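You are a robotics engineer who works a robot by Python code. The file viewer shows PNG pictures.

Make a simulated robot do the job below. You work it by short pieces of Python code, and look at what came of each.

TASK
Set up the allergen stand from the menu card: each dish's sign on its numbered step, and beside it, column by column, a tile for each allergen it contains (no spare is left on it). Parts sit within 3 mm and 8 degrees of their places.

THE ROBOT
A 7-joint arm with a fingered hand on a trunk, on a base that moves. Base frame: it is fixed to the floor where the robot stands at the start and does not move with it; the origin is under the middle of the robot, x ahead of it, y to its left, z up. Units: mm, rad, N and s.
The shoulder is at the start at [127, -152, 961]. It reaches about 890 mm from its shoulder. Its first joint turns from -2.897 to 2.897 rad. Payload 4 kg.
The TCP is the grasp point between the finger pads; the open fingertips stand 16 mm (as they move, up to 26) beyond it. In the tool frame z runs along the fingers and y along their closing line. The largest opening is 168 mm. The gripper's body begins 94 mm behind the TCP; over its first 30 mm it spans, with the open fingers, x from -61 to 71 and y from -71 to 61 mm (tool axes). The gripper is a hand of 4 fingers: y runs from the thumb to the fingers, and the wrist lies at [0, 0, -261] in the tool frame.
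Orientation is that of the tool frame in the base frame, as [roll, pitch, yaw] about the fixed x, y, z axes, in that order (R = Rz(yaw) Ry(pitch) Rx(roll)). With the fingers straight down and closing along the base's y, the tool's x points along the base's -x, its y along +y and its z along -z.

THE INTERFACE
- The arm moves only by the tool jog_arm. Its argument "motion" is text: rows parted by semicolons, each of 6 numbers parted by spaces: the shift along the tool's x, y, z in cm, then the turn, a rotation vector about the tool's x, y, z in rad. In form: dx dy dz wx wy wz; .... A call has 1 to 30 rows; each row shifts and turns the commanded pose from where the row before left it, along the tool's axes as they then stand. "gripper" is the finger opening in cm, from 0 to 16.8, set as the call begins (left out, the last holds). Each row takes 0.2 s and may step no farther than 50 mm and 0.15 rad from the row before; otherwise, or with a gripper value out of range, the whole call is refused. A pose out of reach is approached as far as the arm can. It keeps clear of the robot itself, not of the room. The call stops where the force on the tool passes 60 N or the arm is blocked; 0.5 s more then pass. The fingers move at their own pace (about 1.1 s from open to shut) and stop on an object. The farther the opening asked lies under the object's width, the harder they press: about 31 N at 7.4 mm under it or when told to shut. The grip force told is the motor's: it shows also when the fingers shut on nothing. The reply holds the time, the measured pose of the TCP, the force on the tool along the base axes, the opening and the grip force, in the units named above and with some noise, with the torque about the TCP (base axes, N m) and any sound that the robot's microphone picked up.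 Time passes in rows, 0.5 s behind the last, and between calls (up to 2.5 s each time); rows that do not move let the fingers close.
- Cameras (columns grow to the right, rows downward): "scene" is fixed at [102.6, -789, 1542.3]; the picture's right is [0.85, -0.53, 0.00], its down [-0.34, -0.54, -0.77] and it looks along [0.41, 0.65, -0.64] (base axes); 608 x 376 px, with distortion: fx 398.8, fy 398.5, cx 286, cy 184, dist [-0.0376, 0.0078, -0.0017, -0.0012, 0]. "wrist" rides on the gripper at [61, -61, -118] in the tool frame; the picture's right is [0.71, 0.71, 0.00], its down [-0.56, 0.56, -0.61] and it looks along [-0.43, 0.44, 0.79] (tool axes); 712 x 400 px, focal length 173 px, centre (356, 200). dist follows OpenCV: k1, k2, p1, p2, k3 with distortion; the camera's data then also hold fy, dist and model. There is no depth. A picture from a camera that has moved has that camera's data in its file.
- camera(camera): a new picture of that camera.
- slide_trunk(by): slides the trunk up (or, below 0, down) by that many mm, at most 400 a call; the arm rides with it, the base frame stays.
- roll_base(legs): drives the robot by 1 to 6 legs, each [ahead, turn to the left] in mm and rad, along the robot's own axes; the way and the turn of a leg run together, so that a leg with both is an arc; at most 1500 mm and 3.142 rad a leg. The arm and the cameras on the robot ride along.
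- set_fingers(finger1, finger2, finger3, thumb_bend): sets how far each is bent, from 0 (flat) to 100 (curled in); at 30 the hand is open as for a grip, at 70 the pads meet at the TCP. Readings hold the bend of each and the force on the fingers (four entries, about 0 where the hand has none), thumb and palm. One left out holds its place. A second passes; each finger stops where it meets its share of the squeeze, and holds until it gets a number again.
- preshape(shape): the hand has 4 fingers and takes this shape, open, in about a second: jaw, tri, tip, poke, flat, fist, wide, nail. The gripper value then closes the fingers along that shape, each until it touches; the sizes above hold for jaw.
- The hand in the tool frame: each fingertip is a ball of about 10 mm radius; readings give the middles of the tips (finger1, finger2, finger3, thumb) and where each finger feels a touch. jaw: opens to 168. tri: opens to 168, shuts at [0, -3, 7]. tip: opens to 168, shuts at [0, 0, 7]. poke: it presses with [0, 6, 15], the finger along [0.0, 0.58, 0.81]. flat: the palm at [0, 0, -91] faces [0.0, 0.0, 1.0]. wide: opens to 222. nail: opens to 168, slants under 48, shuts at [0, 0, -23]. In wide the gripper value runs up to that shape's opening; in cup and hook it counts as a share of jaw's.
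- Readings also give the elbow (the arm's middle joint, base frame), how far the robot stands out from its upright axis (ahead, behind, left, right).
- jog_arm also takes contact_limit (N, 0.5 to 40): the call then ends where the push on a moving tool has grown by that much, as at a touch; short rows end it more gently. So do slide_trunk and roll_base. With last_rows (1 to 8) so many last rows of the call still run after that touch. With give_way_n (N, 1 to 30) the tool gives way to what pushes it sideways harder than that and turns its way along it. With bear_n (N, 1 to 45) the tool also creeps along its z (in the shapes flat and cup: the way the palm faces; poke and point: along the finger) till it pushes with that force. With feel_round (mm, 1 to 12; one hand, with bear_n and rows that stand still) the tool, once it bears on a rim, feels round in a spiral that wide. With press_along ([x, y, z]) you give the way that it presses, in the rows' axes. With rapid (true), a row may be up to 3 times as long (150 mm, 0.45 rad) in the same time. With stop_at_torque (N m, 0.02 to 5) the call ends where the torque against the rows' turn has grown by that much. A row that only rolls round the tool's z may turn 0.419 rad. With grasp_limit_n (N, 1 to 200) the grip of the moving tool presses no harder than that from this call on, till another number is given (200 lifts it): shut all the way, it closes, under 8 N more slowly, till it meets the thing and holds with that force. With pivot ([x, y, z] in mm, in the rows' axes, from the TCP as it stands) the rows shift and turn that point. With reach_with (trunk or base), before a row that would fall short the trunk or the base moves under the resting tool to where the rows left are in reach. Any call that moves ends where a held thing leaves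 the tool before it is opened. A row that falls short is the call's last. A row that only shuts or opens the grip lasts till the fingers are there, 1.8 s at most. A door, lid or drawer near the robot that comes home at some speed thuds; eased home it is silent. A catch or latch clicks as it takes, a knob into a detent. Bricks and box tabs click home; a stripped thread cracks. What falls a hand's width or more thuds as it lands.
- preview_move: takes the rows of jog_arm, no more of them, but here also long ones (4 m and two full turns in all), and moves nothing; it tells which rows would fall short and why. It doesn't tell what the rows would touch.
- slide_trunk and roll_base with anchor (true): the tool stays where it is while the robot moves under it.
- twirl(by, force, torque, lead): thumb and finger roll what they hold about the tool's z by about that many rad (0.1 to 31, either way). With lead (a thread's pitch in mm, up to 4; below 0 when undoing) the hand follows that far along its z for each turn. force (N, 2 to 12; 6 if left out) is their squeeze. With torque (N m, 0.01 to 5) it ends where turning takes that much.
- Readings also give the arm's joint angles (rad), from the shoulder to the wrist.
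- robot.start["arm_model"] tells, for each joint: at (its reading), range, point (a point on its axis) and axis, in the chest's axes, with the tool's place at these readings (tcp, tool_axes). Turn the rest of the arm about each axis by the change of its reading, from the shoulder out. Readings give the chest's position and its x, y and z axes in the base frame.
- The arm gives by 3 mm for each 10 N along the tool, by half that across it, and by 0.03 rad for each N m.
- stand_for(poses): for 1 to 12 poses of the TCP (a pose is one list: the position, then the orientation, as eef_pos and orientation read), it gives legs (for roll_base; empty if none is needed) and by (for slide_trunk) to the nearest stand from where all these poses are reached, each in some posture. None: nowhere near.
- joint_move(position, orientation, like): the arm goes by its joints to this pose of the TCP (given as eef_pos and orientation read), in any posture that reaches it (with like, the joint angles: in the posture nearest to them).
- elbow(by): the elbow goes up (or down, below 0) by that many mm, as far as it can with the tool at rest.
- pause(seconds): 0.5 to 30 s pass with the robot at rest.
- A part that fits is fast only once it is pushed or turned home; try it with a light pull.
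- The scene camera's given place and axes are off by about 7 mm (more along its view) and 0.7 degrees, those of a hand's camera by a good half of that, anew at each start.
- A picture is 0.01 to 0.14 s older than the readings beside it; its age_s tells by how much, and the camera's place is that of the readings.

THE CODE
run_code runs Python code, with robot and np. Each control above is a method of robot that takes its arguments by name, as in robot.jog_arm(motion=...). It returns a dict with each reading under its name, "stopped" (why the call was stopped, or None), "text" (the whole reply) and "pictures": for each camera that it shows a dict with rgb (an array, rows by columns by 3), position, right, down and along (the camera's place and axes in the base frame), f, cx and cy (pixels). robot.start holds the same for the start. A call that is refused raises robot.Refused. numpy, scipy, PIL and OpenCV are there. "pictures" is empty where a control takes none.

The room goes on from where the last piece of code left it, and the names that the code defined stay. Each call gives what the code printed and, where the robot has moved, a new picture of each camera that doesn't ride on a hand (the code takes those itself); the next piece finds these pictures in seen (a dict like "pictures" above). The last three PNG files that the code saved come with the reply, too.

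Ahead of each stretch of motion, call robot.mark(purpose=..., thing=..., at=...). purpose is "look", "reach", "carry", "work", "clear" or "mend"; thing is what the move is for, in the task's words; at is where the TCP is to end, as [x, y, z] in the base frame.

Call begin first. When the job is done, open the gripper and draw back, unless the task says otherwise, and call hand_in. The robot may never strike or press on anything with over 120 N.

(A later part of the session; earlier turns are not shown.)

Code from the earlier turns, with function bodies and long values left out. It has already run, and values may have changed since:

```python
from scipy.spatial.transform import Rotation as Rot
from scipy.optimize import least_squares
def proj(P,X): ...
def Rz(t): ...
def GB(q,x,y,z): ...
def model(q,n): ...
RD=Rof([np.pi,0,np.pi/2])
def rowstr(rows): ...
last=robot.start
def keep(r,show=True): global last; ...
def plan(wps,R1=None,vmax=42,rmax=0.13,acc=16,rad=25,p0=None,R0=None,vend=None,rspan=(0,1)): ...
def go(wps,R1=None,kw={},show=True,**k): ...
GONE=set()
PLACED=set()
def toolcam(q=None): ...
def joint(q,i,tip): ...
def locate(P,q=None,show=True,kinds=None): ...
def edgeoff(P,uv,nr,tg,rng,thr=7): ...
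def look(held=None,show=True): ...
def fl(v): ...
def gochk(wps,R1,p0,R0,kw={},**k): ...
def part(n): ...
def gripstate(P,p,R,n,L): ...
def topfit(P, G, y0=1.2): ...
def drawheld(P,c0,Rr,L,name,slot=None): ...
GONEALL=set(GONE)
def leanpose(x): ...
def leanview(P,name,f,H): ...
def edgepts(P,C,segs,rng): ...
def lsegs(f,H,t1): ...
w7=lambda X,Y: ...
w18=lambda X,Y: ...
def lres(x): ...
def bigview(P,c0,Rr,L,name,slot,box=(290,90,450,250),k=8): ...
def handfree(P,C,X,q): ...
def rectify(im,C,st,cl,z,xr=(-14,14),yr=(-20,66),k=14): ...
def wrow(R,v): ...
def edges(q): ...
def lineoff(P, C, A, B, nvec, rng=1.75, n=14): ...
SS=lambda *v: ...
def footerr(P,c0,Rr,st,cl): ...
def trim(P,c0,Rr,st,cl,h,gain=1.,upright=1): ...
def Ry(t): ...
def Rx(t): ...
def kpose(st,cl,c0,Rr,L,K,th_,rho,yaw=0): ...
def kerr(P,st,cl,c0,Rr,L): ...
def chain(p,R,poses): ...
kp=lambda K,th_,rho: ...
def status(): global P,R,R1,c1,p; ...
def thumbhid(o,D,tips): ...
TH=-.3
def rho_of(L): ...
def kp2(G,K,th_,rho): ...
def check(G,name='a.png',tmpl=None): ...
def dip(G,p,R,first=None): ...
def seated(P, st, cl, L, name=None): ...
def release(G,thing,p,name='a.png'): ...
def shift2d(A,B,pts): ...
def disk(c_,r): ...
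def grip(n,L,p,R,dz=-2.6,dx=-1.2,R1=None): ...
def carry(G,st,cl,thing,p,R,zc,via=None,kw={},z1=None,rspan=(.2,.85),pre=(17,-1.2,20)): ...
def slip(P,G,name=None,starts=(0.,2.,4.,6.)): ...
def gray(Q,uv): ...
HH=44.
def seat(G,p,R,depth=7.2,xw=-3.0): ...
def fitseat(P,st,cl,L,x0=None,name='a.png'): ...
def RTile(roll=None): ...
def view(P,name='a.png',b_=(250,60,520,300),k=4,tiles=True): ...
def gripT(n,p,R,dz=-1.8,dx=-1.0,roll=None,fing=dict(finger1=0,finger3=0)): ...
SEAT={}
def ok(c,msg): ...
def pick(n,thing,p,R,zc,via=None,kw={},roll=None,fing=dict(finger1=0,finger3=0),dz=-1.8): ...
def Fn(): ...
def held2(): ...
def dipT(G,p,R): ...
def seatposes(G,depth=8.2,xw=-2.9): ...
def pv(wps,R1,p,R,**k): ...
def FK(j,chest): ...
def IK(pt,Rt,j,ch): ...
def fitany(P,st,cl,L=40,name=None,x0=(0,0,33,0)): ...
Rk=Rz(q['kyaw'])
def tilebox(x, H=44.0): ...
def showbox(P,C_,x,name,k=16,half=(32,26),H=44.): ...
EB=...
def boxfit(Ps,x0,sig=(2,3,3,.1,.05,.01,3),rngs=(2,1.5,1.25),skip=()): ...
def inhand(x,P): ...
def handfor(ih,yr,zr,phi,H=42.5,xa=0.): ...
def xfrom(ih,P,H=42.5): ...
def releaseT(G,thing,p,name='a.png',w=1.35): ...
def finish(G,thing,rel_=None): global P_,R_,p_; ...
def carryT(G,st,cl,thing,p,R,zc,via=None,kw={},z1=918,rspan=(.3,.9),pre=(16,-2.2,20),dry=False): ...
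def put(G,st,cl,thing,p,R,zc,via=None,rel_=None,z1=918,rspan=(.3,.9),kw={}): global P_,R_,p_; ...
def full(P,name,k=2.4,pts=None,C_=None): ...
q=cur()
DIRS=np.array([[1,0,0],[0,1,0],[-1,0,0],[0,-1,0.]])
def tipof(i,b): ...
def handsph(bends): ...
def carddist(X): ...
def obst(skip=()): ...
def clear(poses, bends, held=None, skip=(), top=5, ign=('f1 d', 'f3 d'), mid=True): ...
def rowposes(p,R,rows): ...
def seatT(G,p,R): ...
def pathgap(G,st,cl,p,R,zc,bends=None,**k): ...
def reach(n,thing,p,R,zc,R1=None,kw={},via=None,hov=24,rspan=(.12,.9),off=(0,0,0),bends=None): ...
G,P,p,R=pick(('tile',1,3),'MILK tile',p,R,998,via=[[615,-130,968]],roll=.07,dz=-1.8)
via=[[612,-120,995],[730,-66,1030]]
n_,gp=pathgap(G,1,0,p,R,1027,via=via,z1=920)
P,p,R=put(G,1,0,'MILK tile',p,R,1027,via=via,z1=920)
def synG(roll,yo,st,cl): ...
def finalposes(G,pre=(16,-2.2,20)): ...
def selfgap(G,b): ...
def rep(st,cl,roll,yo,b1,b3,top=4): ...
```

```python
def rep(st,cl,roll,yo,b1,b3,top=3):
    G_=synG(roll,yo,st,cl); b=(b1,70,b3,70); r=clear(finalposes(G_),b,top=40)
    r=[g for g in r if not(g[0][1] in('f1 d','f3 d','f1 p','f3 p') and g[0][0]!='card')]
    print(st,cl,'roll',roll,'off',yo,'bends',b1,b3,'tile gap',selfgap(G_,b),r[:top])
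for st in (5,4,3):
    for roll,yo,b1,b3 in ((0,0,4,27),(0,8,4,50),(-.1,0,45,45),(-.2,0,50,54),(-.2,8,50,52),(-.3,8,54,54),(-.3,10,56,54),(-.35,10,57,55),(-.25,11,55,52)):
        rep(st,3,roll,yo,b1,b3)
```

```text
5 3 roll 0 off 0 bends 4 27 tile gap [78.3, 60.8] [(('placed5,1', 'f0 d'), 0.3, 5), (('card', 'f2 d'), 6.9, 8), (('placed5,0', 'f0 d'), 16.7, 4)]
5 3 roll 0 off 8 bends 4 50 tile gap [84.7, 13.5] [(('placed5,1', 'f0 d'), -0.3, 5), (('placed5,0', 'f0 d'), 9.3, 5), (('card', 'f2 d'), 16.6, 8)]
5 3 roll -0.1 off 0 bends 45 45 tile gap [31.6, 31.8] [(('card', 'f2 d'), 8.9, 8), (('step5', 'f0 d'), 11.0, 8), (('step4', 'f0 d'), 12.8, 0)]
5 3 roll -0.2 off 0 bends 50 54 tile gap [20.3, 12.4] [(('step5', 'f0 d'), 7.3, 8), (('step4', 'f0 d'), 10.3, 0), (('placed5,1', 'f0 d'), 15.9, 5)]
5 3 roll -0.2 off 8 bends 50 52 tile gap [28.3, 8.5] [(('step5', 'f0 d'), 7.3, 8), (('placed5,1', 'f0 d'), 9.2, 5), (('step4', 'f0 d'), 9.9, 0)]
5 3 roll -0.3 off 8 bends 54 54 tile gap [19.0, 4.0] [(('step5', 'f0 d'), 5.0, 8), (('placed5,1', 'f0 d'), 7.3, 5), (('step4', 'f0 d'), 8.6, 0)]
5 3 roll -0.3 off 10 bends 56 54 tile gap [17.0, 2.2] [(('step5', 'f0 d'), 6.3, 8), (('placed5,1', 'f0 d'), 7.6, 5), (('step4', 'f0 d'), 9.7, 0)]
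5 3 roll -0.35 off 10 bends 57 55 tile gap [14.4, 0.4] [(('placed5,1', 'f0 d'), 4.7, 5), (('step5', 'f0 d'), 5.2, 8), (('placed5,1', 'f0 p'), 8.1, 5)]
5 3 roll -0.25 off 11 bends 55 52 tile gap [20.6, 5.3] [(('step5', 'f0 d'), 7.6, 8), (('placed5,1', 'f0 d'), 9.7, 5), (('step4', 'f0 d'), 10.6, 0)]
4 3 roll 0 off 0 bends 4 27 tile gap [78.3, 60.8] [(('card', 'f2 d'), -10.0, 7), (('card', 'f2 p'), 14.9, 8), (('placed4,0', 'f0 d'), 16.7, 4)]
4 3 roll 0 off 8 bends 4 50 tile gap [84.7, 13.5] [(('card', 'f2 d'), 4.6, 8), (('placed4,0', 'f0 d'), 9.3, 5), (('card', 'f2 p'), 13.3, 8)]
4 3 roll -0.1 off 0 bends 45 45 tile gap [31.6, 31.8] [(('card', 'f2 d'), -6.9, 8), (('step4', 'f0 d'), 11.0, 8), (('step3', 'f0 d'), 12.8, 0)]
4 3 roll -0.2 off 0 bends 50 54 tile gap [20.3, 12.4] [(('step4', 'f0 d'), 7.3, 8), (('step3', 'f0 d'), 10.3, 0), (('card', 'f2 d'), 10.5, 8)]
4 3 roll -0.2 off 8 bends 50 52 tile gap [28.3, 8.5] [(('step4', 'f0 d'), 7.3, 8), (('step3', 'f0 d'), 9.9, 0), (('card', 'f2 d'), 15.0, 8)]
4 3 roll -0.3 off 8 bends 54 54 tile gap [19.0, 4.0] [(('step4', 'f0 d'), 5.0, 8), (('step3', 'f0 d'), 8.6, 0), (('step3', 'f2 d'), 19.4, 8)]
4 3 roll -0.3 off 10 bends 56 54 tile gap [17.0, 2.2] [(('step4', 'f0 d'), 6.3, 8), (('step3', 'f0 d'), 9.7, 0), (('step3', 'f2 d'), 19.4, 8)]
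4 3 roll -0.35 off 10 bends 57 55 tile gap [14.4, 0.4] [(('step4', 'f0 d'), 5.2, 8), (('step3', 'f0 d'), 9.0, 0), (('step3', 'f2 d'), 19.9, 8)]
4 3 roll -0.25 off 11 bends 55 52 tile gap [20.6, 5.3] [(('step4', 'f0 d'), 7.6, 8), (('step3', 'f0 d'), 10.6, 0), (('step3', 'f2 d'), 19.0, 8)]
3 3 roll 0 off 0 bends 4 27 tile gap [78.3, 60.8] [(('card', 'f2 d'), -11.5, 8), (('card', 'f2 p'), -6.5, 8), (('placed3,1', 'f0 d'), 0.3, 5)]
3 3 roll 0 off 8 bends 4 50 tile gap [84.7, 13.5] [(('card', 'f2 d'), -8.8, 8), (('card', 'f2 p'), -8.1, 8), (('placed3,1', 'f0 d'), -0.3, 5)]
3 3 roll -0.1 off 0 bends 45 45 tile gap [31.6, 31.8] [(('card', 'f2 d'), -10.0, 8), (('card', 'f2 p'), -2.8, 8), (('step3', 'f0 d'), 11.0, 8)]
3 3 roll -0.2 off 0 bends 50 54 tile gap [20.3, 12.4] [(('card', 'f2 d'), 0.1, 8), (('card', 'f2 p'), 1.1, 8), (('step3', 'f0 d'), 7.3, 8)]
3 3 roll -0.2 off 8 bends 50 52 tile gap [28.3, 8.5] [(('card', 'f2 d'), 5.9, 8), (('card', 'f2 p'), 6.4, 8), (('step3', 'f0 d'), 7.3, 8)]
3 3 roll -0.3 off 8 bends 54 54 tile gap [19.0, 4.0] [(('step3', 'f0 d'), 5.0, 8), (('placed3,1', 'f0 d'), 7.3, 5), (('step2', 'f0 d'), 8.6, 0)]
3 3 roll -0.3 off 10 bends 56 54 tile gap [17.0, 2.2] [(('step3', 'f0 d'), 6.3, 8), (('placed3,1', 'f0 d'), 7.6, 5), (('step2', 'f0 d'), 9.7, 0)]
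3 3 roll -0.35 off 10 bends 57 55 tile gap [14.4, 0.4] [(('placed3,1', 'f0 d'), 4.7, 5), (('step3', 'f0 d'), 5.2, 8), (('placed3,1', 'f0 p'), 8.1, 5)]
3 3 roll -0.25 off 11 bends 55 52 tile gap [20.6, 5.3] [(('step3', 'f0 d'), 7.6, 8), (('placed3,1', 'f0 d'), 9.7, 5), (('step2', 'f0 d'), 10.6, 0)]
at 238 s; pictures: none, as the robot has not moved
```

```python
rep(3,3,-.25,8,53,52,top=5)
ch=np.array(last['chest position']); j=np.array(last['joint angles'])
for pp,Rr in finalposes(synG(-.25,8,3,3)):
    j,s,er=IK(pp,Rr,j,ch); print(np.round(j,2),'%.2f'%s,er<1e-3,end=' | ')
print(); print([np.round(GB(q,a*q['ga'],b*q['gb'],0)) for a in(-1,1) for b in (-1,1)])
RN=-.25
def pickN(n,thing,p,R,zc,via=None,kw={},roll=RN,yo=8,dz=-2.0,fing=dict(finger1=50,finger3=49),bends=None):
    off=np.array([0,yo-6*np.sin(roll),0])
    P,p,R=reach(n,thing,p,R,zc,R1=RTile(roll),via=via,kw=kw,off=off,bends=bends); t,yaw=part(n); t=t+Rz(yaw)@off
    print(last['bend']); ok(not last['stopped'] and not last.get('touch') and np.linalg.norm(p-t-[0,0,24])<7,'reach')
    t=t+Rz(yaw)@[-1,0,dz]; go([[t[0],t[1],p[2]-9],t],RTile(roll),p0=p,R0=R,rspan=(0,.4),vmax=12,acc=9,vend=6,rad=4); print(last['bend'],last.get('touch'))
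    ok(not last['stopped'] and Fn()<2.5 and max(last['finger forces'])<1,'down')
    keep(robot.jog_arm(motion='0 0 0 0 0 0',gripper=0,grasp_limit_n=14)); print(last['bend'],last.get('touch'))
    if fing: keep(robot.set_fingers(**fing)); print(last['bend'],last['fingertips'],last.get('touch'))
    GONE.add(n); GONEALL.add(n)
    P,p,R=look(held=40); G=gripstate(P,p,R,n,40); topfit(P,G,y0=1.2); drawheld(P,G['c'],G['Rr'],40,'b.png')
    return G,P,p,R
G,P,p,R=pickN(('tile',0,0),'NUTS tile',p,R,1027,via=[[615,-130,985]])
```

```text
3 3 roll -0.25 off 8 bends 53 52 tile gap [21.6, 8.3] [(('step3', 'f0 d'), 6.5, 8), (('card', 'f2 d'), 9.3, 8), (('step2', 'f0 d'), 9.6, 0), (('placed3,1', 'f0 d'), 9.8, 5), (('card', 'f2 p'), 10.1, 8)]
[ 1.12 -1.24  0.44  1.74  0.48  0.64 -0.18] 0.37 True | [ 1.14 -1.27  0.44  1.8   0.46  0.6  -0.15] 0.38 True | [ 1.16 -1.29  0.44  1.84  0.45  0.57 -0.12] 0.39 True | [ 1.12 -1.24  0.47  1.77  0.47  0.65 -0.17] 0.38 True | [ 1.06 -1.18  0.51  1.69  0.51  0.76 -0.23] 0.35 True | [ 1.01 -1.11  0.56  1.61  0.53  0.86 -0.29] 0.33 True | [ 1.   -1.06  0.58  1.56  0.5   0.91 -0.32] 0.32 True | [ 0.99 -1.03  0.6   1.52  0.48  0.95 -0.33] 0.31 True | [ 0.98 -1.    0.62  1.49  0.46  0.99 -0.34] 0.30 True | [ 0.97 -0.99  0.6   1.48  0.49  1.01 -0.37] 0.29 True | [ 0.96 -0.99  0.58  1.47  0.51  1.04 -0.4 ] 0.28 True | 
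[array([ 390., -192.,  820.]), array([400.,  62., 820.]), array([ 526., -197.,  820.]), array([535.,  57., 820.])]
[(('placed1,0', 'f1 d'), 15.9, 1), (('rack0,0', 'f1 d'), 18.4, 12), (('rack0,0', 'f3 d'), 18.4, 12)]
t 241.6 p [398.0, -308.9, 875.9] o [3.135, 0.25, 1.529] F [0.8, 0.6, -0.4] w 14.4 gf 0.1 ff [0.1, 0.0, 0.0, 0.1, 0.1, 0.0]   
W112 edges 105 rms 0.42 dt [ 0.66 -1.85  0.28] dr [ 4.85 -3.62 -0.81] TCP [ 397.55 -309.45  874.63] rot [-250.13   -4.87  -40.76]
[4.0, 67.0, 4.0, 66.0]
t 242.7 p [395.1, -308.1, 852.0] o [-3.138, 0.246, 1.529] F [-0.1, -0.6, -0.2] w 14.4 gf 0.1 ff [0.0, 0.0, 0.1, 0.0, 0.0, 0.1]   
[4.0, 67.0, 4.0, 66.0] None
t 244.0 p [395.4, -308.1, 852.1] o [-3.14, 0.245, 1.529] F [0.5, 0.1, -0.5] w 5.7 gf 13.7 ff [0.1, 12.1, 0.1, 0.0, 11.9, 0.1]   
[13.0, 70.0, 13.0, 69.0] [None, [-1.1, 3.0, 5.7], None, [-0.2, -3.4, 4.8]]
t 245.1 p [395.1, -307.9, 852.6] o [-3.134, 0.246, 1.53] F [0.9, -1.1, 1.6] w 94.5 gf 8.7 ff [2.5, 7.9, 0.0, 0.0, 7.4, 0.0]   
[17.0, 69.0, 30.0, 69.0] [[109.6, -0.1, -0.4], [-0.1, 12.1, 6.3], [-92.8, 0.2, 8.4], [0.1, -8.3, 5.1]] [[114.3, -0.1, 6.1], [0.9, 5.5, 5.6], None, [0.3, -1.0, 4.5]]
W113 edges 114 rms 0.35 dt [-0.39 -1.57  1.42] dr [ 4.56  0.36 -1.47] TCP [ 394.34 -308.06  852.34] rot [-246.83    7.78  -41.3 ]
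in slot: along -1.27 lean -0.05 mm yaw -0.001 top [-10.51   2.62   1.75] foot [ 0.24  2.79 44.42] {'tn': 2, 'tf': 11, 'tl': 3, 'tr': 3, 'vr': 1}
at 245 s; pictures: scene, b.png
```

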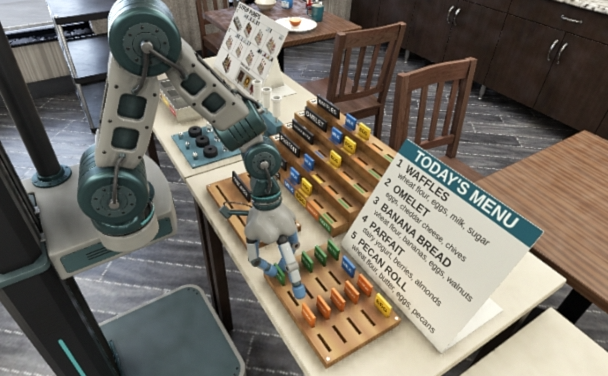

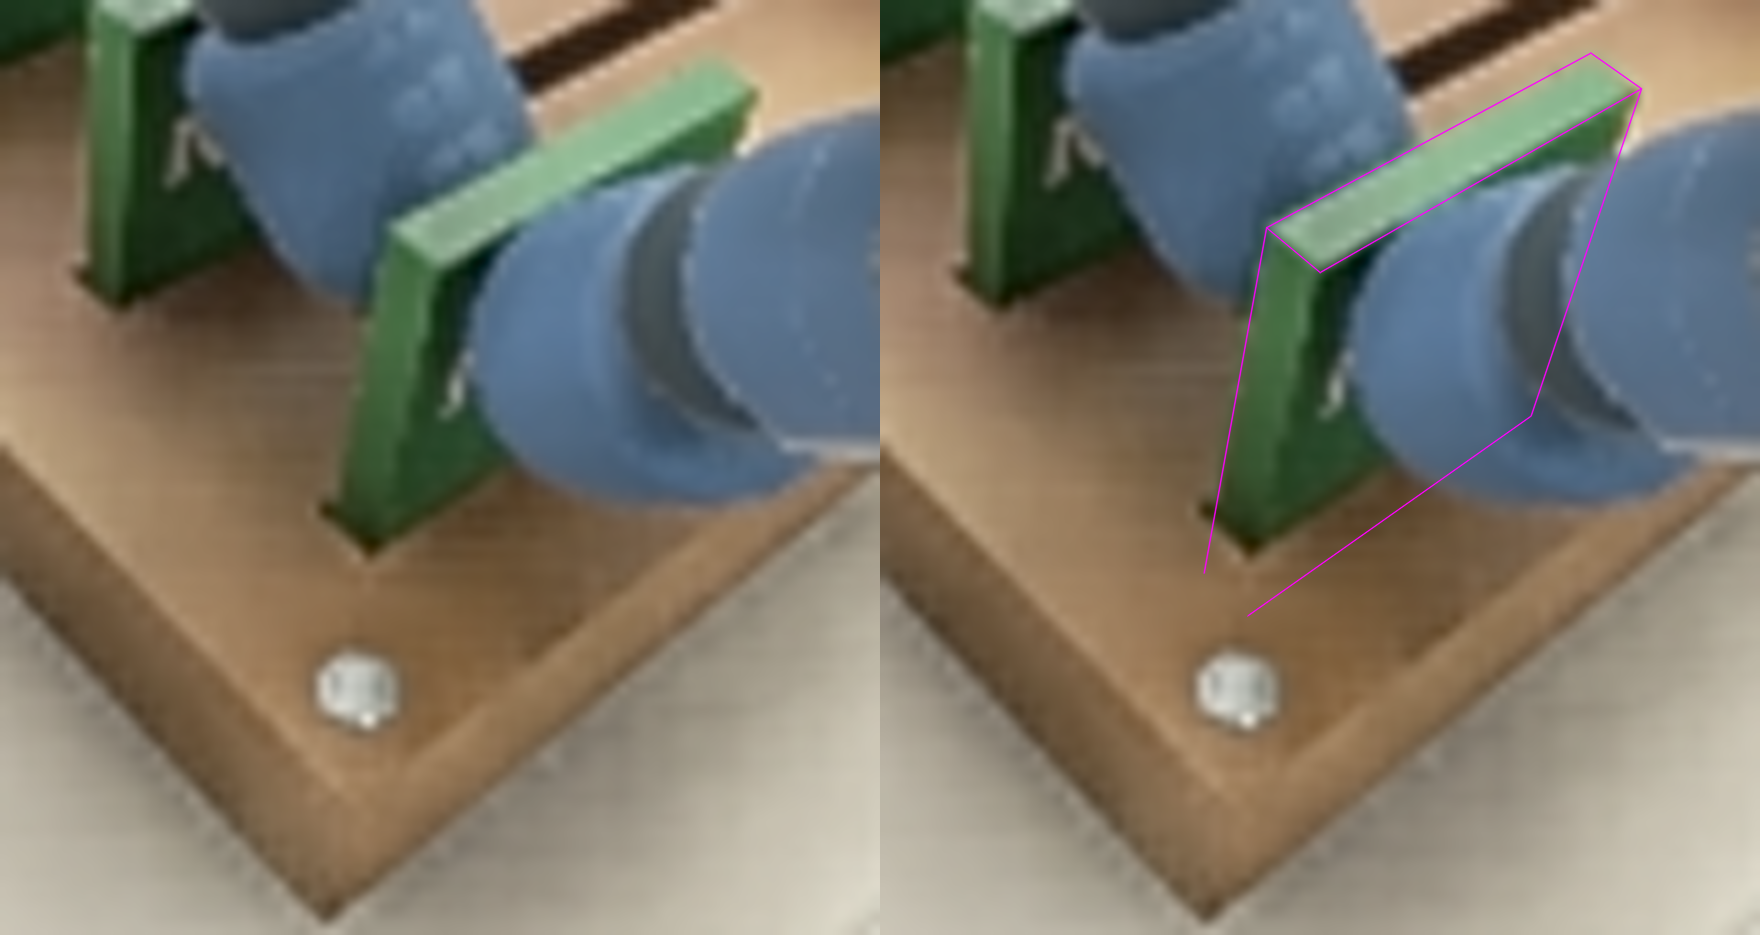

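```python
_obst=obst
def obst(skip=()):
    O=_obst(skip); O.append(('signrack',GB(q,0,0,-9),Rz(q['gyaw']),np.array([q['ga']+9,q['gb']+9,9]))); return O
G['st'],G['cl']=5,3
robot.mark(purpose='carry',thing='NUTS tile',at=fl(kp2(G,(-2.3,0,-7.3),-.01,0)[0]))
Rm=Rk@Rx(RN-.05)@Ry(-.15)@RD
rows=chain(p,R,[(p+[0,0,z],R) for z in (2.5,6.5,12)])+plan([[p[0],p[1],920],[510,-232,925]],Rm,p0=p+[0,0,12],R0=R,rspan=(.35,1),vmax=32,acc=11)
print(len(rows),clear(rowposes(p,R,rows)[4:],(27,70,30,70),held=(G['c'],G['Rr']))); ok(robot.preview_move(motion=rowstr(rows))['text'].startswith('every'),'pv')
keep(robot.jog_arm(motion=rowstr(rows))); print(last['bend'],last['fingertips'],last.get('touch'))
P,p,R=look(held=40); c0,Rr=slip(P,G); drawheld(P,c0,Rr,40,'a.png')
```

```text
12 [(('rack0,1', 'tile'), 23.9, 2), (('board', 'tile'), 24.3, 0)]
t 247.9 p [511.5, -230.4, 924.7] o [2.995, 0.304, 1.555] F [-0.3, -0.7, -0.3] w 95.8 gf 8.5 ff [0.0, 7.8, 0.0, 0.0, 7.8, 0.0]   
[17.0, 69.0, 35.0, 69.0] [[109.8, 0.4, -1.1], [-0.1, 12.1, 6.3], [-82.1, 0.0, 10.2], [0.1, -8.3, 5.1]] [None, [0.1, 5.2, 5.4], None, [0.3, -0.6, 5.4]]
W114 edges 218 rms 0.38 dt [ 1.06 -0.76  1.07] dr [ 2.    0.98 -0.54] TCP [ 510.78 -230.43  923.76] rot [-303.06 -142.37    5.64]
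slip [-0.13 -0.05 -0.23] [24.8  -7.28 -1.08] ncc 0.83 top [-10.61   2.69   1.48] foot [-0.16  1.79 44.22]
at 248 s; pictures: scene, a.png
```

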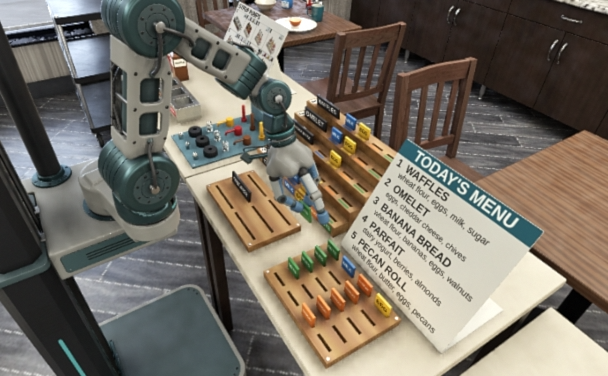

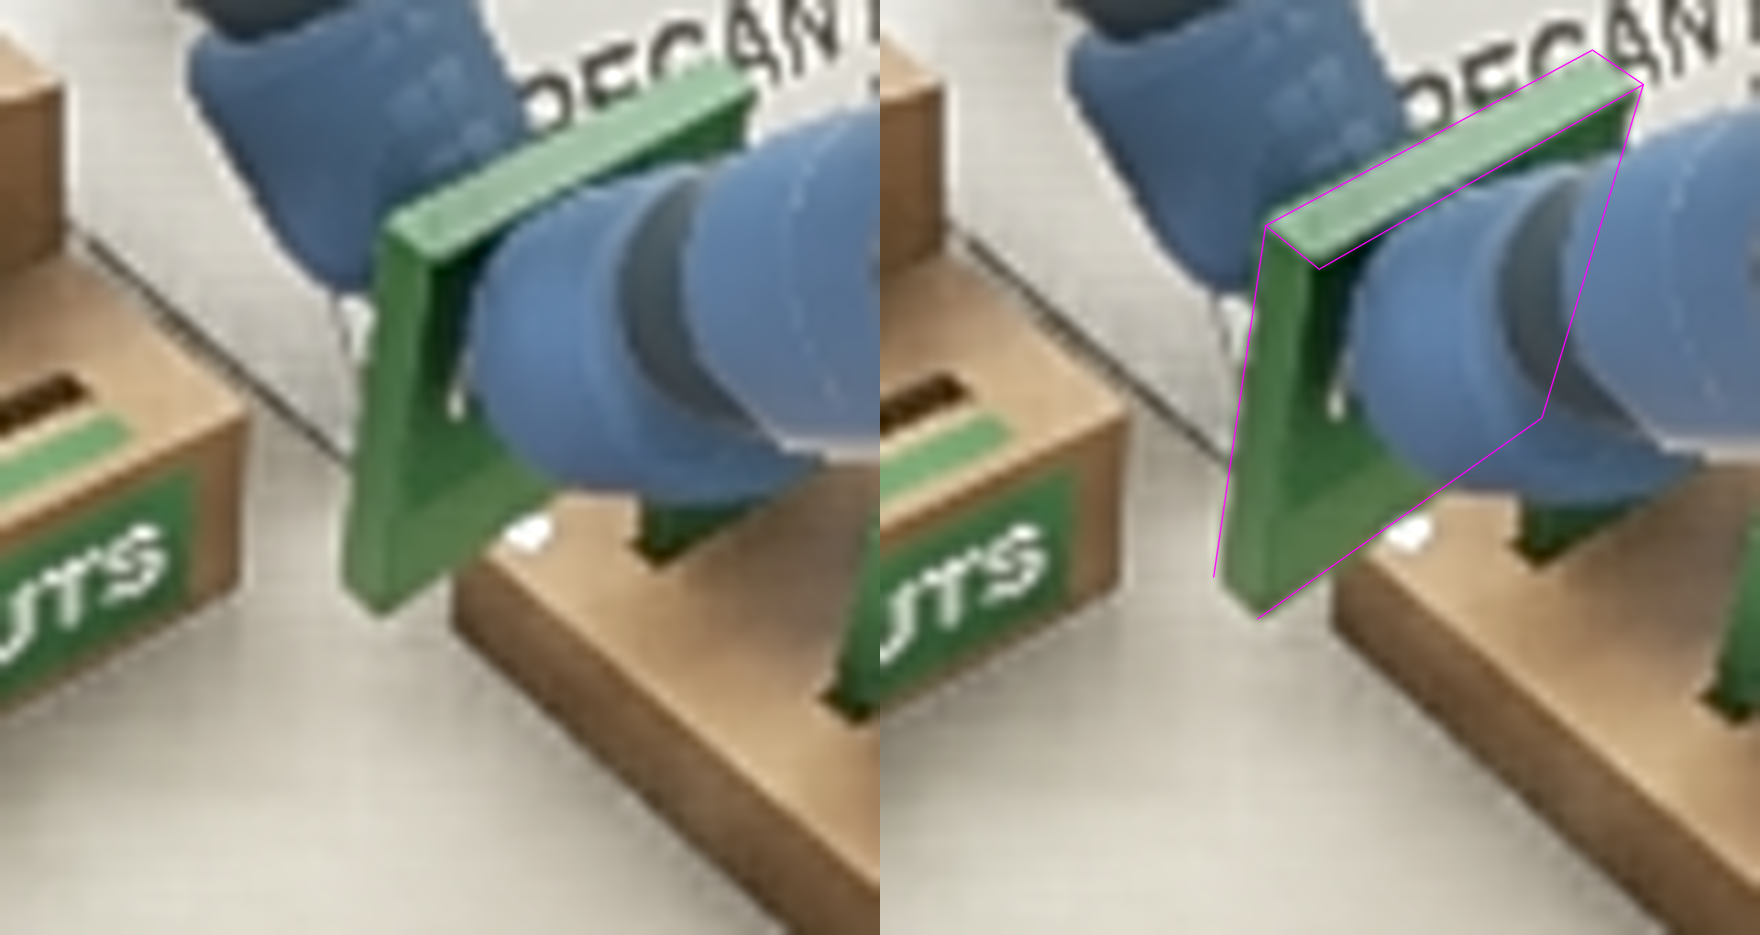

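```python
keep(robot.set_fingers(finger1=51,finger3=50)); print(last['bend'],last['fingertips'],last.get('touch'))
```

```text
t 248.9 p [511.0, -230.5, 924.6] o [2.995, 0.302, 1.555] F [-0.4, 0.1, 0.4] w 78.9 gf 8.0 ff [0.0, 7.7, 0.0, 0.0, 7.8, 0.1]   
[30.0, 69.0, 40.0, 69.0] [[92.8, 0.3, 8.1], [-0.1, 12.1, 6.3], [-72.4, -0.7, 11.0], [0.1, -8.3, 5.1]] [None, [0.4, 5.0, 6.3], None, [0.0, -1.1, 5.0]]
at 249 s; pictures: scene
```

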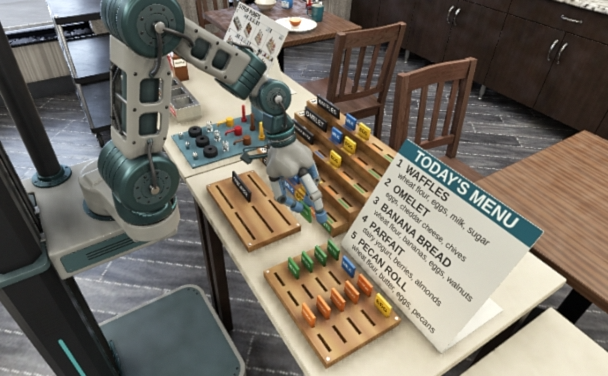

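```python
keep(robot.pause(seconds=.8)); print(last['bend'],last['fingertips'],last.get('touch'))
```

```text
t 249.7 p [511.0, -230.5, 924.6] o [2.995, 0.302, 1.555] F [0.2, -0.2, -0.4] w 77.5 gf 8.0 ff [0.0, 7.8, 0.0, 0.0, 7.8, 0.0]   
[30.0, 69.0, 41.0, 69.0] [[92.7, 0.0, 9.4], [-0.1, 12.1, 6.3], [-71.8, -0.5, 10.8], [0.1, -8.3, 5.1]] [None, [-0.3, 4.6, 6.2], None, [0.1, -0.8, 4.9]]
at 250 s; pictures: scene
```

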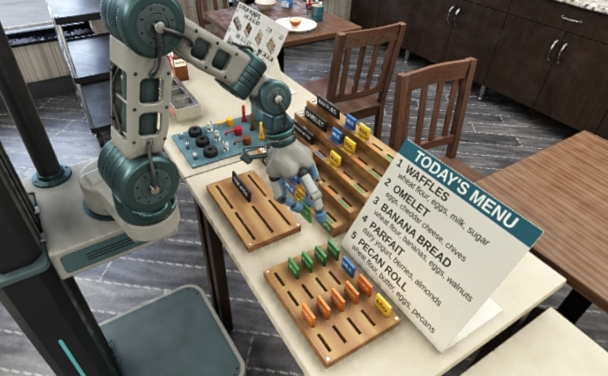

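```python
keep(robot.set_fingers(finger1=62,finger3=54)); print(last['bend'],last['fingertips'],last.get('touch'))
```

```text
t 250.7 p [511.0, -230.5, 924.6] o [2.995, 0.302, 1.555] F [0.1, 0.2, 1.1] w 61.4 gf 7.9 ff [0.0, 7.8, 0.0, 0.0, 7.8, 0.0]   
[38.0, 69.0, 48.0, 69.0] [[74.8, -0.6, 14.9], [-0.1, 12.1, 6.3], [-54.9, -0.9, 9.9], [0.1, -8.3, 5.1]] [None, [0.4, 5.3, 6.0], None, [0.4, -1.1, 4.6]]
at 251 s; pictures: scene
```

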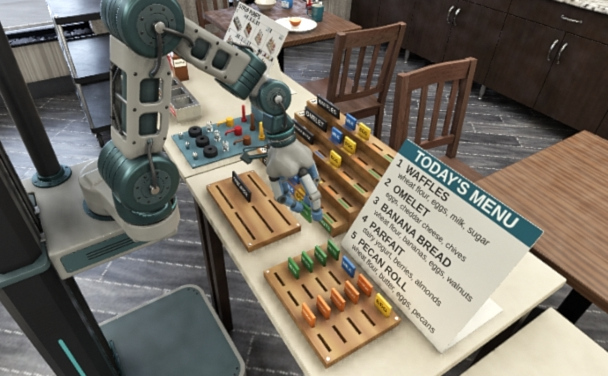

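```python
_tipof=tipof
def handsph(bends):
    S=[];N=[]
    for i,b in enumerate(bends):
        t=_tipof(i,b) if np.isscalar(b) else np.array(b,float); J=joint(q,i,t); B=DIRS[i]*q['fr0']+[0,0,q['fz0']]
        for f in np.linspace(0,1,13): S.append([*(t+f*(J-t)),10 if f<.8 else 11.5]); N.append('f%d d'%i)
        for f in np.linspace(0,1,10): S.append([*(J+f*(B-J)),11.5]); N.append('f%d p'%i)
    for z in (-100,-112,-124,-140,-160,-190,-220):
        for a in np.arange(0,6.28,.3): S.append([51*np.cos(a),51*np.sin(a),z,11]); N.append('palm')
    S.append([61,-61,-125,18]); N.append('cam')
    return np.array(S),N
def tipsnow(): 
    t=last['fingertips']; return lambda n: [t]*n
def gaps(G,top=4):
    ps=finalposes(G); r=clear(ps,[last['fingertips']]*len(ps),top=40)
    r=[g for g in r if not(g[0][1] in('f1 d','f3 d','f1 p','f3 p') and g[0][0]!='card')]
    print(last['bend'],last['fingertips'],'tile gap',selfgap(G,last['fingertips']),r[:top]); return r[0][1]
G['now']=(c0,Rr)
for i in range(3):
    if gaps(G)>3.5: break
    keep(robot.set_fingers(finger1=60))
else: gaps(G)
```

```text
[38.0, 69.0, 48.0, 69.0] [[74.8, -0.6, 14.9], [-0.1, 12.1, 6.3], [-54.9, -0.9, 9.9], [0.1, -8.3, 5.1]] tile gap [48.7, 15.2] [(('step5', 'f0 d'), -7.9, 5), (('placed5,1', 'f0 d'), 3.7, 5), (('step4', 'f0 d'), 3.8, 0), (('placed5,1', 'f0 p'), 20.3, 5)]
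t 251.6 p [511.0, -230.5, 924.6] o [2.995, 0.302, 1.555] F [-0.7, 0.6, -0.8] w 42.6 gf 7.7 ff [0.0, 7.9, 0.1, 0.0, 7.8, 0.0]   
[47.0, 69.0, 52.0, 69.0] [[55.7, -0.6, 16.1], [-0.1, 12.1, 6.3], [-47.2, 0.0, 9.2], [0.1, -8.3, 5.1]] tile gap [30.7, 7.5] [(('step5', 'f0 d'), -4.0, 8), (('step4', 'f0 d'), 4.9, 0), (('placed5,1', 'f0 d'), 10.7, 5), (('placed5,1', 'f0 p'), 19.4, 5)]
t 252.5 p [511.0, -230.5, 924.6] o [2.995, 0.302, 1.555] F [0.0, 0.3, 0.1] w 31.7 gf 7.2 ff [0.1, 7.9, 0.0, 0.0, 7.8, 0.1]   
[52.0, 69.0, 54.0, 69.0] [[45.3, -0.2, 12.7], [-0.1, 12.1, 6.3], [-43.4, 0.3, 7.0], [0.1, -8.3, 5.1]] tile gap [21.5, 3.5] [(('step5', 'f0 d'), 1.8, 8), (('step4', 'f0 d'), 7.4, 0), (('placed5,1', 'f0 d'), 13.0, 5), (('placed5,1', 'f0 p'), 18.7, 5)]
t 253.4 p [511.0, -230.5, 924.6] o [2.995, 0.302, 1.555] F [0.1, -0.2, 0.1] w 24.5 gf 8.2 ff [0.1, 7.8, 0.0, 0.0, 7.9, 0.1]   
[55.0, 69.0, 54.0, 69.0] [[38.3, -0.6, 10.6], [-0.1, 12.1, 6.3], [-43.4, 0.3, 7.0], [0.1, -8.3, 5.1]] tile gap [15.2, 3.5] [(('step5', 'f0 d'), 5.5, 8), (('step4', 'f0 d'), 10.5, 0), (('placed5,1', 'f0 d'), 14.9, 5), (('placed5,1', 'f0 p'), 18.9, 5)]
at 253 s; pictures: scene
```

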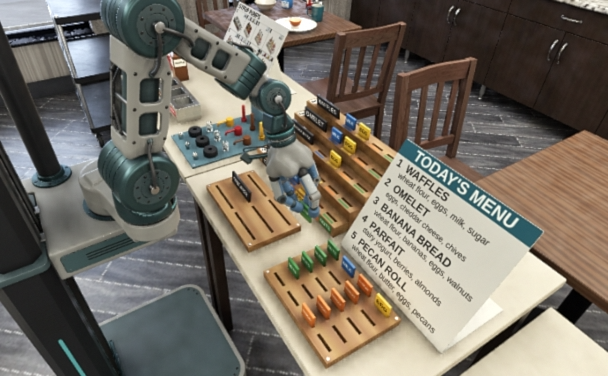

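```python
def heldfit(P,G,zmin=None,name=None,show=True):
    Ct=toolcam(); o=Ct['position']; c0,R0=G.get('now',(G['c'],G['Rr'])); pv_=np.array([0,c0[1],6.]); H=42.5
    sg=np.array([.3,.4,.7,.04,.03,.01]); x=np.zeros(6)
    def V(x):
        Q=Rot.from_rotvec(x[3:]).as_matrix(); c=pv_+x[:3]+Q@(c0-pv_); Rr=Q@R0
        return {(a,b,k):c+Rr@[20*b,3*a,H*k] for a in(-1,1) for b in(-1,1) for k in(0,1)},c,Rr
    for rng in (2,1.5,1.25):
        W=V(x)[0]; M=[]
        for k,(a,b,t0,t1) in EB.items():
            A,B=W[a],W[b]; uv=proj(Ct,[A,B]); ln=np.linalg.norm(uv[1]-uv[0]); tg_=(uv[1]-uv[0])/ln; nr=np.array([-tg_[1],tg_[0]]); m=max(3,int(ln*(t1-t0)/1.5))
            for t in t0+(t1-t0)*(np.arange(m)+1)/(m+1):
                X=A+t*(B-A)
                if thumbhid(o,(X-o)[None],P['tips'])[0] or (zmin is not None and (P['p']+P['R']@X)[2]<zmin): continue
                u=proj(Ct,X)[0]; of=edgeoff(P,u,nr,tg_,rng)
                if of is not None: M.append((k,t,u+of*nr,nr))
        def res(x):
            W=V(x)[0]; X=np.array([W[EB[k][0]]+t*(W[EB[k][1]]-W[EB[k][0]]) for k,t,*_ in M])
            return np.r_[((proj(Ct,X)-[m[2] for m in M])*[m[3] for m in M]).sum(1)/.45,x/sg]
        oo=least_squares(res,x,x_scale=sg,loss='soft_l1'); x=oo.x
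    _,c,Rr=V(x); G['rms']=.45*np.sqrt(np.mean(oo.fun[:len(M)]**2)); G['nM']=len(M)
    if show: print('heldfit',x[:3],x[3:]*1e3,'rms %.2f'%G['rms'],'top',c,'foot',c+Rr@[0,0,HH],{k:sum(m[0]==k for m in M) for k in EB})
    return c,Rr
P,p,R=look(held=40); G.pop('now',None); c0,Rr=slip(P,G); c1,R1=heldfit(P,G); drawheld(P,c1,R1,40,'a.png')
G['now']=(c0,Rr); heldfit(P,G); G.pop('now'); heldfit(G['P'],G,zmin=822)
```

```text
W115 edges 231 rms 0.32 dt [ 1.   -0.82  1.14] dr [ 2.15  0.43 -0.68] TCP [ 510.37 -230.57  923.66] rot [-302.08 -143.24    6.05]
slip [-0.11 -0.04 -0.24] [26.32 -6.05 -1.89] ncc 0.82 top [-10.6    2.71   1.49] foot [-0.1   1.74 44.2 ]
heldfit [ 0.31 -0.18 -1.15] [61.21 -0.88 -7.3 ] rms 0.62 top [-10.2    2.78   0.6 ] foot [ 0.51  0.26 43.2 ] {'tf': 20, 'tn': 7, 'tl': 3, 'tr': 3, 'vf': 18, 'vr': 2, 'bl': 3, 'bn': 4}
heldfit [ 0.45 -0.19 -1.02] [33.41  3.98 -6.45] rms 0.62 top [-10.16   2.75   0.51] foot [ 0.49  0.28 43.13] {'tf': 21, 'tn': 7, 'tl': 3, 'tr': 3, 'vf': 18, 'vr': 2, 'bl': 3, 'bn': 4}
heldfit [-0.01  0.03  0.06] [ 9.18 12.62 -1.66] rms 0.25 top [-10.57   2.71   1.94] foot [ 0.72  2.47 44.47] {'tf': 22, 'tn': 4, 'tl': 3, 'tr': 3, 'vf': 15, 'vr': 2, 'bl': 0, 'bn': 0}
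at 253 s; pictures: a.png
```

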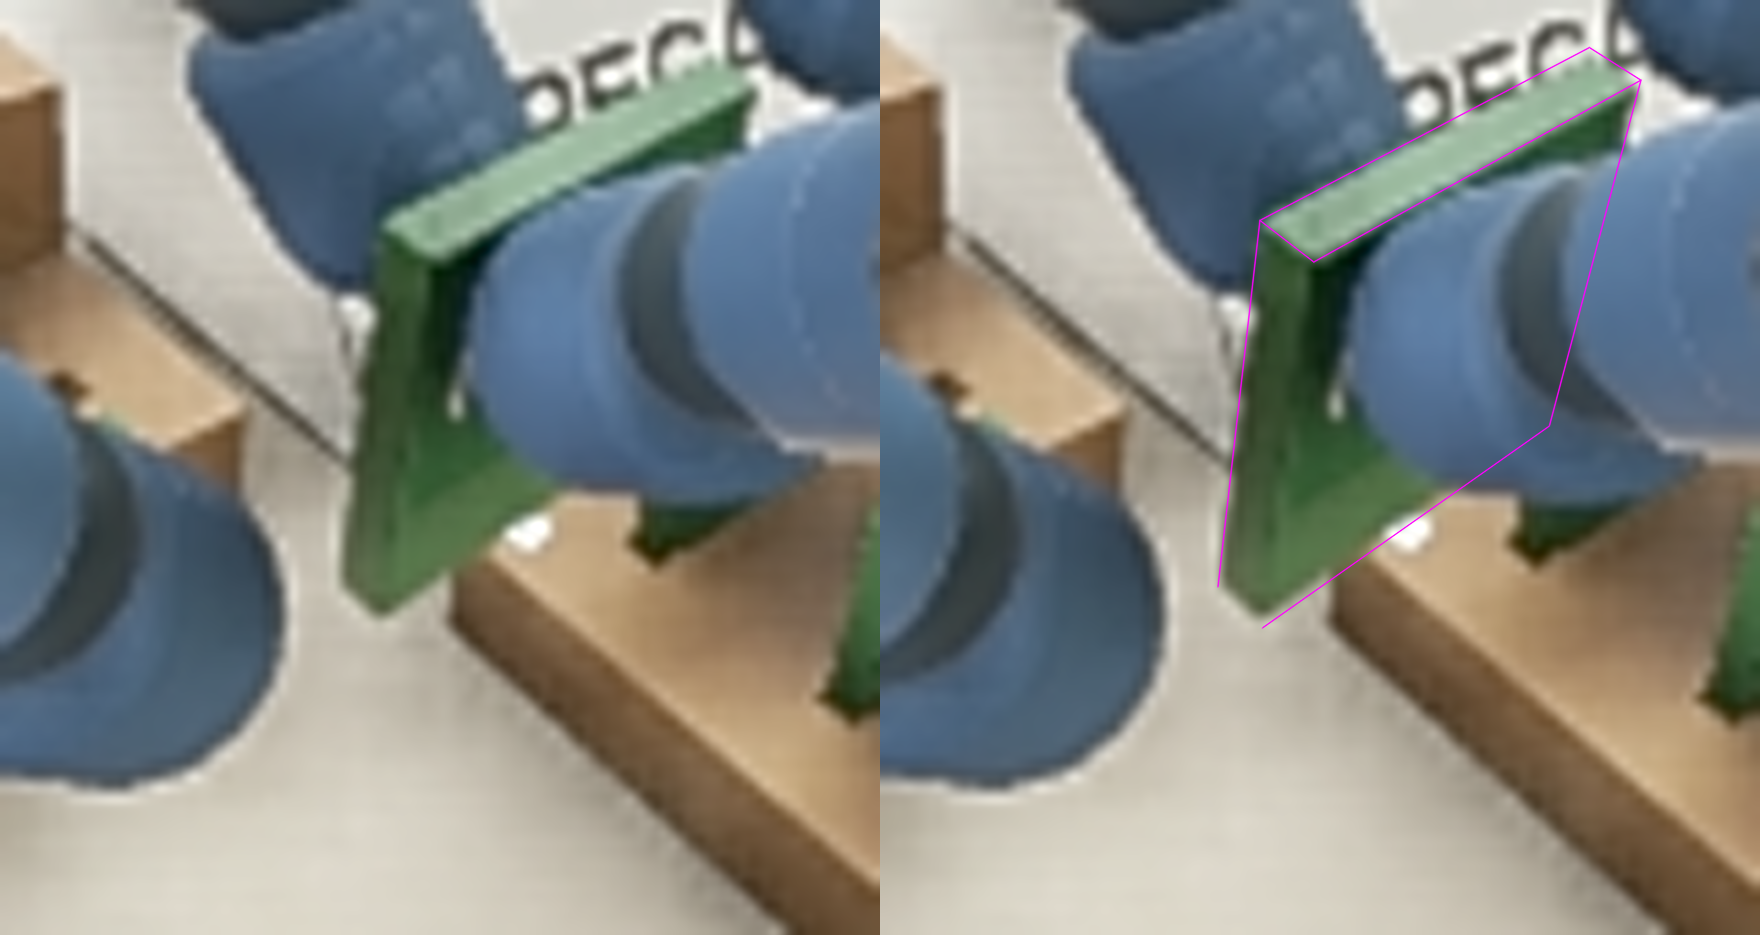

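```python
def checkN(G,name='a.png',zmin=-1.5):
    P,p,R=look(show=False); P['hb']=(*G.get('now',(G['c'],G['Rr'])),G['L']); p,R=locate(P)
    if not held2(): print('NO TOUCH'); drawheld(P,G['c'],G['Rr'],G['L'],name); return P,p,R
    cs,Rs=slip(P,G); c1,R1=heldfit(P,G,zmin=model(q,('slot',G['st'],G['cl'],0))[2]+zmin)
    kerr(P,G['st'],G['cl'],cs,Rs,40); kerr(P,G['st'],G['cl'],c1,R1,40)
    c0=(cs+c1)/2; Rr=Rot.from_matrix([Rs,R1]).mean().as_matrix(); G['now']=(c0,Rr); G['both']=((cs,Rs),(c1,R1))
    G['K'],G['ang']=kerr(P,G['st'],G['cl'],c0,Rr,40); G['K'][1]-=20
    drawheld(P,c0,Rr,40,name,(G['st'],G['cl'])); return P,p,R
G['now']=((c0+c1)/2,Rot.from_matrix([Rr,R1]).mean().as_matrix())
rho=rho_of(40); t,Rt=kp2(G,(4.5,-2.2,7.5),TH,rho); t0,_=kp2(G,(14,-2.2,19),TH,rho)
wps=[[t0[0]-4,t0[1]+2,t0[2]+12],t0,t]; rows=plan(wps,Rt,p0=p,R0=R,rspan=(0,.7),vmax=35,acc=12,vend=8); ps=rowposes(p,R,rows)
gp=clear(ps[:-1],[last['fingertips']]*len(ps),held=G['now']); print(gp); ok(gp[0][1]>6,'gap')
gochk(wps,Rt,p,R,rspan=(0,.7),vmax=35,acc=12,vend=8); print(last['bend'],last['fingertips'],last.get('touch'))
P,p,R=checkN(G)
```

```text
[(('step4', 'tile'), 9.2, 4), (('step5', 'tile'), 10.5, 5), (('step4', 'f0 d'), 13.1, 4), (('step4', 'f1 d'), 17.6, 5), (('step5', 'f0 d'), 20.1, 5)]
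t 255.2 p [599.7, -221.5, 886.2] o [2.783, 0.321, 1.457] F [0.5, -0.2, 0.2] w 24.0 gf 7.7 ff [0.1, 7.8, 0.0, 0.1, 7.7, 0.1]   
[56.0, 69.0, 54.0, 69.0] [[38.3, -0.6, 10.6], [-0.1, 12.1, 6.3], [-43.4, 0.3, 7.0], [0.1, -8.3, 5.1]] [None, [0.3, 5.3, 5.7], None, [-0.2, -1.4, 5.3]]
W116 edges 379 rms 0.40 dt [-0.61 -0.17 -0.43] dr [ 2.13 -1.14 -0.19] TCP [ 598.26 -221.18  885.3 ] rot [-336.74 -336.97  -53.29]
slip [-0.12 -0.05 -0.32] [28.22 -5.8  -1.76] ncc 0.83 top [-10.61   2.71   1.41] foot [-0.1   1.66 44.12]
heldfit [ 0.3   0.25 -0.02] [23.84 17.54  3.05] rms 0.18 top [-10.18   3.08   1.21] foot [ 1.17  0.35 43.63] {'tf': 19, 'tn': 6, 'tl': 3, 'tr': 3, 'vf': 19, 'vr': 2, 'bl': 2, 'bn': 4}
corner [ 5.94 16.82  8.54] pitch,roll,yaw [-317.27  -93.6    -4.77]
corner [ 4.68 18.23  8.69] pitch,roll,yaw [-279.29  -71.68   -7.56]
corner [ 5.31 17.52  8.6 ] pitch,roll,yaw [-298.28  -82.62   -6.06]
at 255 s; pictures: scene, a.png
```

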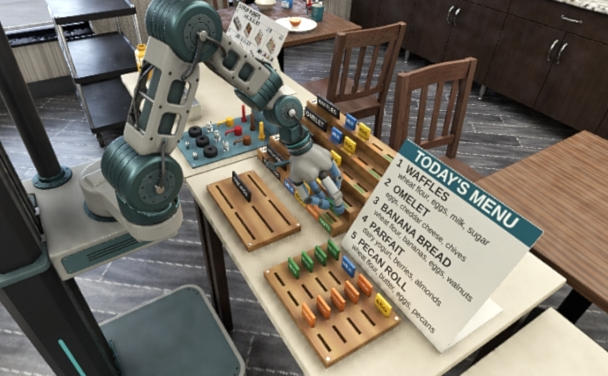

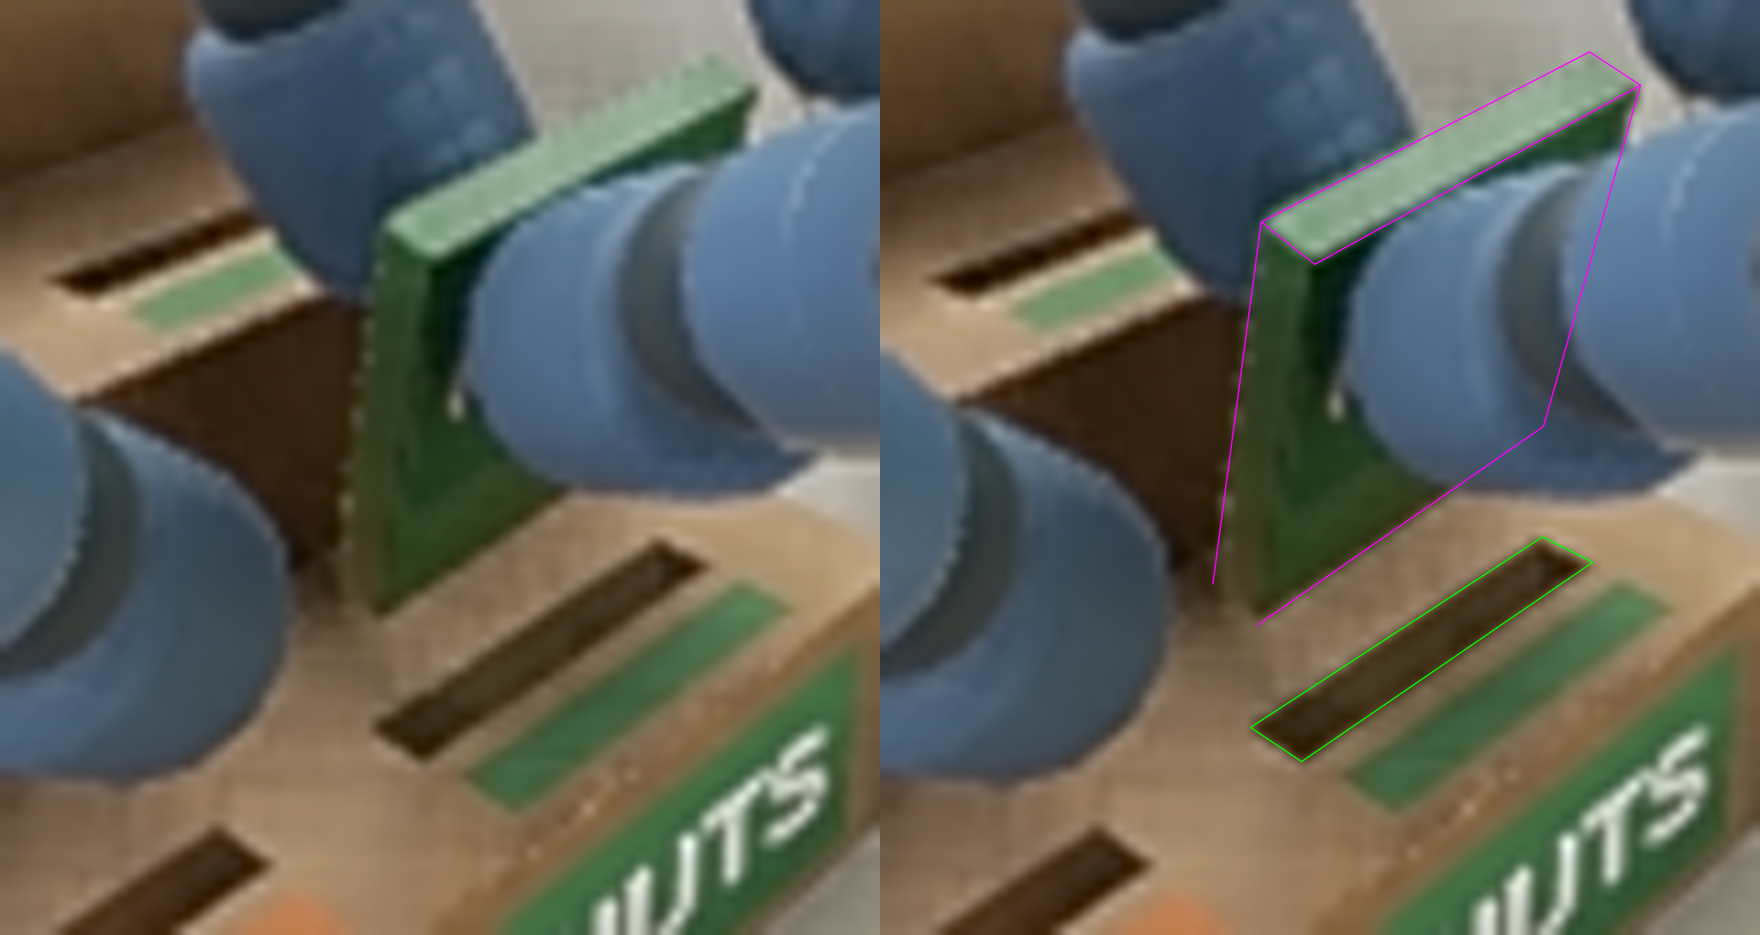

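```python
G['c'],G['Rr']=G['now']; G['P']=P; P_,p_,R_=P,p,R
def releaseN(G,thing,p,name='a.png',f=dict(finger1=54,finger2=66,finger3=52,thumb_bend=67)):
    robot.mark(purpose='clear',thing=thing,at=fl(p+[0,0,35]))
    keep(robot.set_fingers(**f)); PLACED.add((G['st'],G['cl'])); print(last['bend'],last['fingertips'],last.get('touch'))
    P,p,R=look(show=False); SEAT[(G['st'],G['cl'])]=fitseat(P,G['st'],G['cl'],G['L'],[-.2,0,33,0],name); return P,p,R
P,p,R=finish(G,'NUTS tile',releaseN)
```

```text
t 256.4 p [589.4, -220.5, 874.2] o [2.787, 0.329, 1.468] F [-0.8, 0.1, -0.3] w 24.0 gf 8.2 ff [0.0, 8.4, 0.1, 0.1, 7.6, 0.0]   
[None, [0.0, 5.8, 6.1], None, [-0.5, -1.1, 4.9]]
W117 edges 320 rms 0.45 dt [-0.22 -0.9   0.91] dr [ 1.88  0.14 -1.98] TCP [ 589.08 -220.1   874.64] rot [-341.66 -334.58  -43.58]
slip [ 0.13  0.11 -0.07] [-32.05  22.04   7.94] ncc 0.75 top [-10.38   2.77   1.42] foot [ 1.5   2.33 43.78]
corner [-2.94 19.22 -1.6 ] pitch,roll,yaw [-326.69  -68.26   10.37]
Traceback (most recent call last):
  File "code126", line 6, in <module>
    P,p,R=finish(G,'NUTS tile',releaseN)
          ~~~~~~^^^^^^^^^^^^^^^^^^^^^^^^
  File "code110", line 4, in finish
    ok(not last['stopped'] and held2() and G['ncc']>.83 and -4.2<K[0]<-.8 and -3.2<K[1]<.4 and -3.2<K[2]<.3,'dip')
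    ~~^^^^^^^^^^^^^^^^^^^^^^^^^^^^^^^^^^^^^^^^^^^^^^^^^^^^^^^^^^^^^^^^^^^^^^^^^^^^^^^^^^^^^^^^^^^^^^^^^^^^^^^^^^^^
  File "code84", line 2, in ok
    if not c: raise Exception('HALT: '+msg)
              ^^^^^^^^^^^^^^^^^^^^^^^^^^^^^
Exception: HALT: dip
at 256 s; pictures: scene, a.png
```

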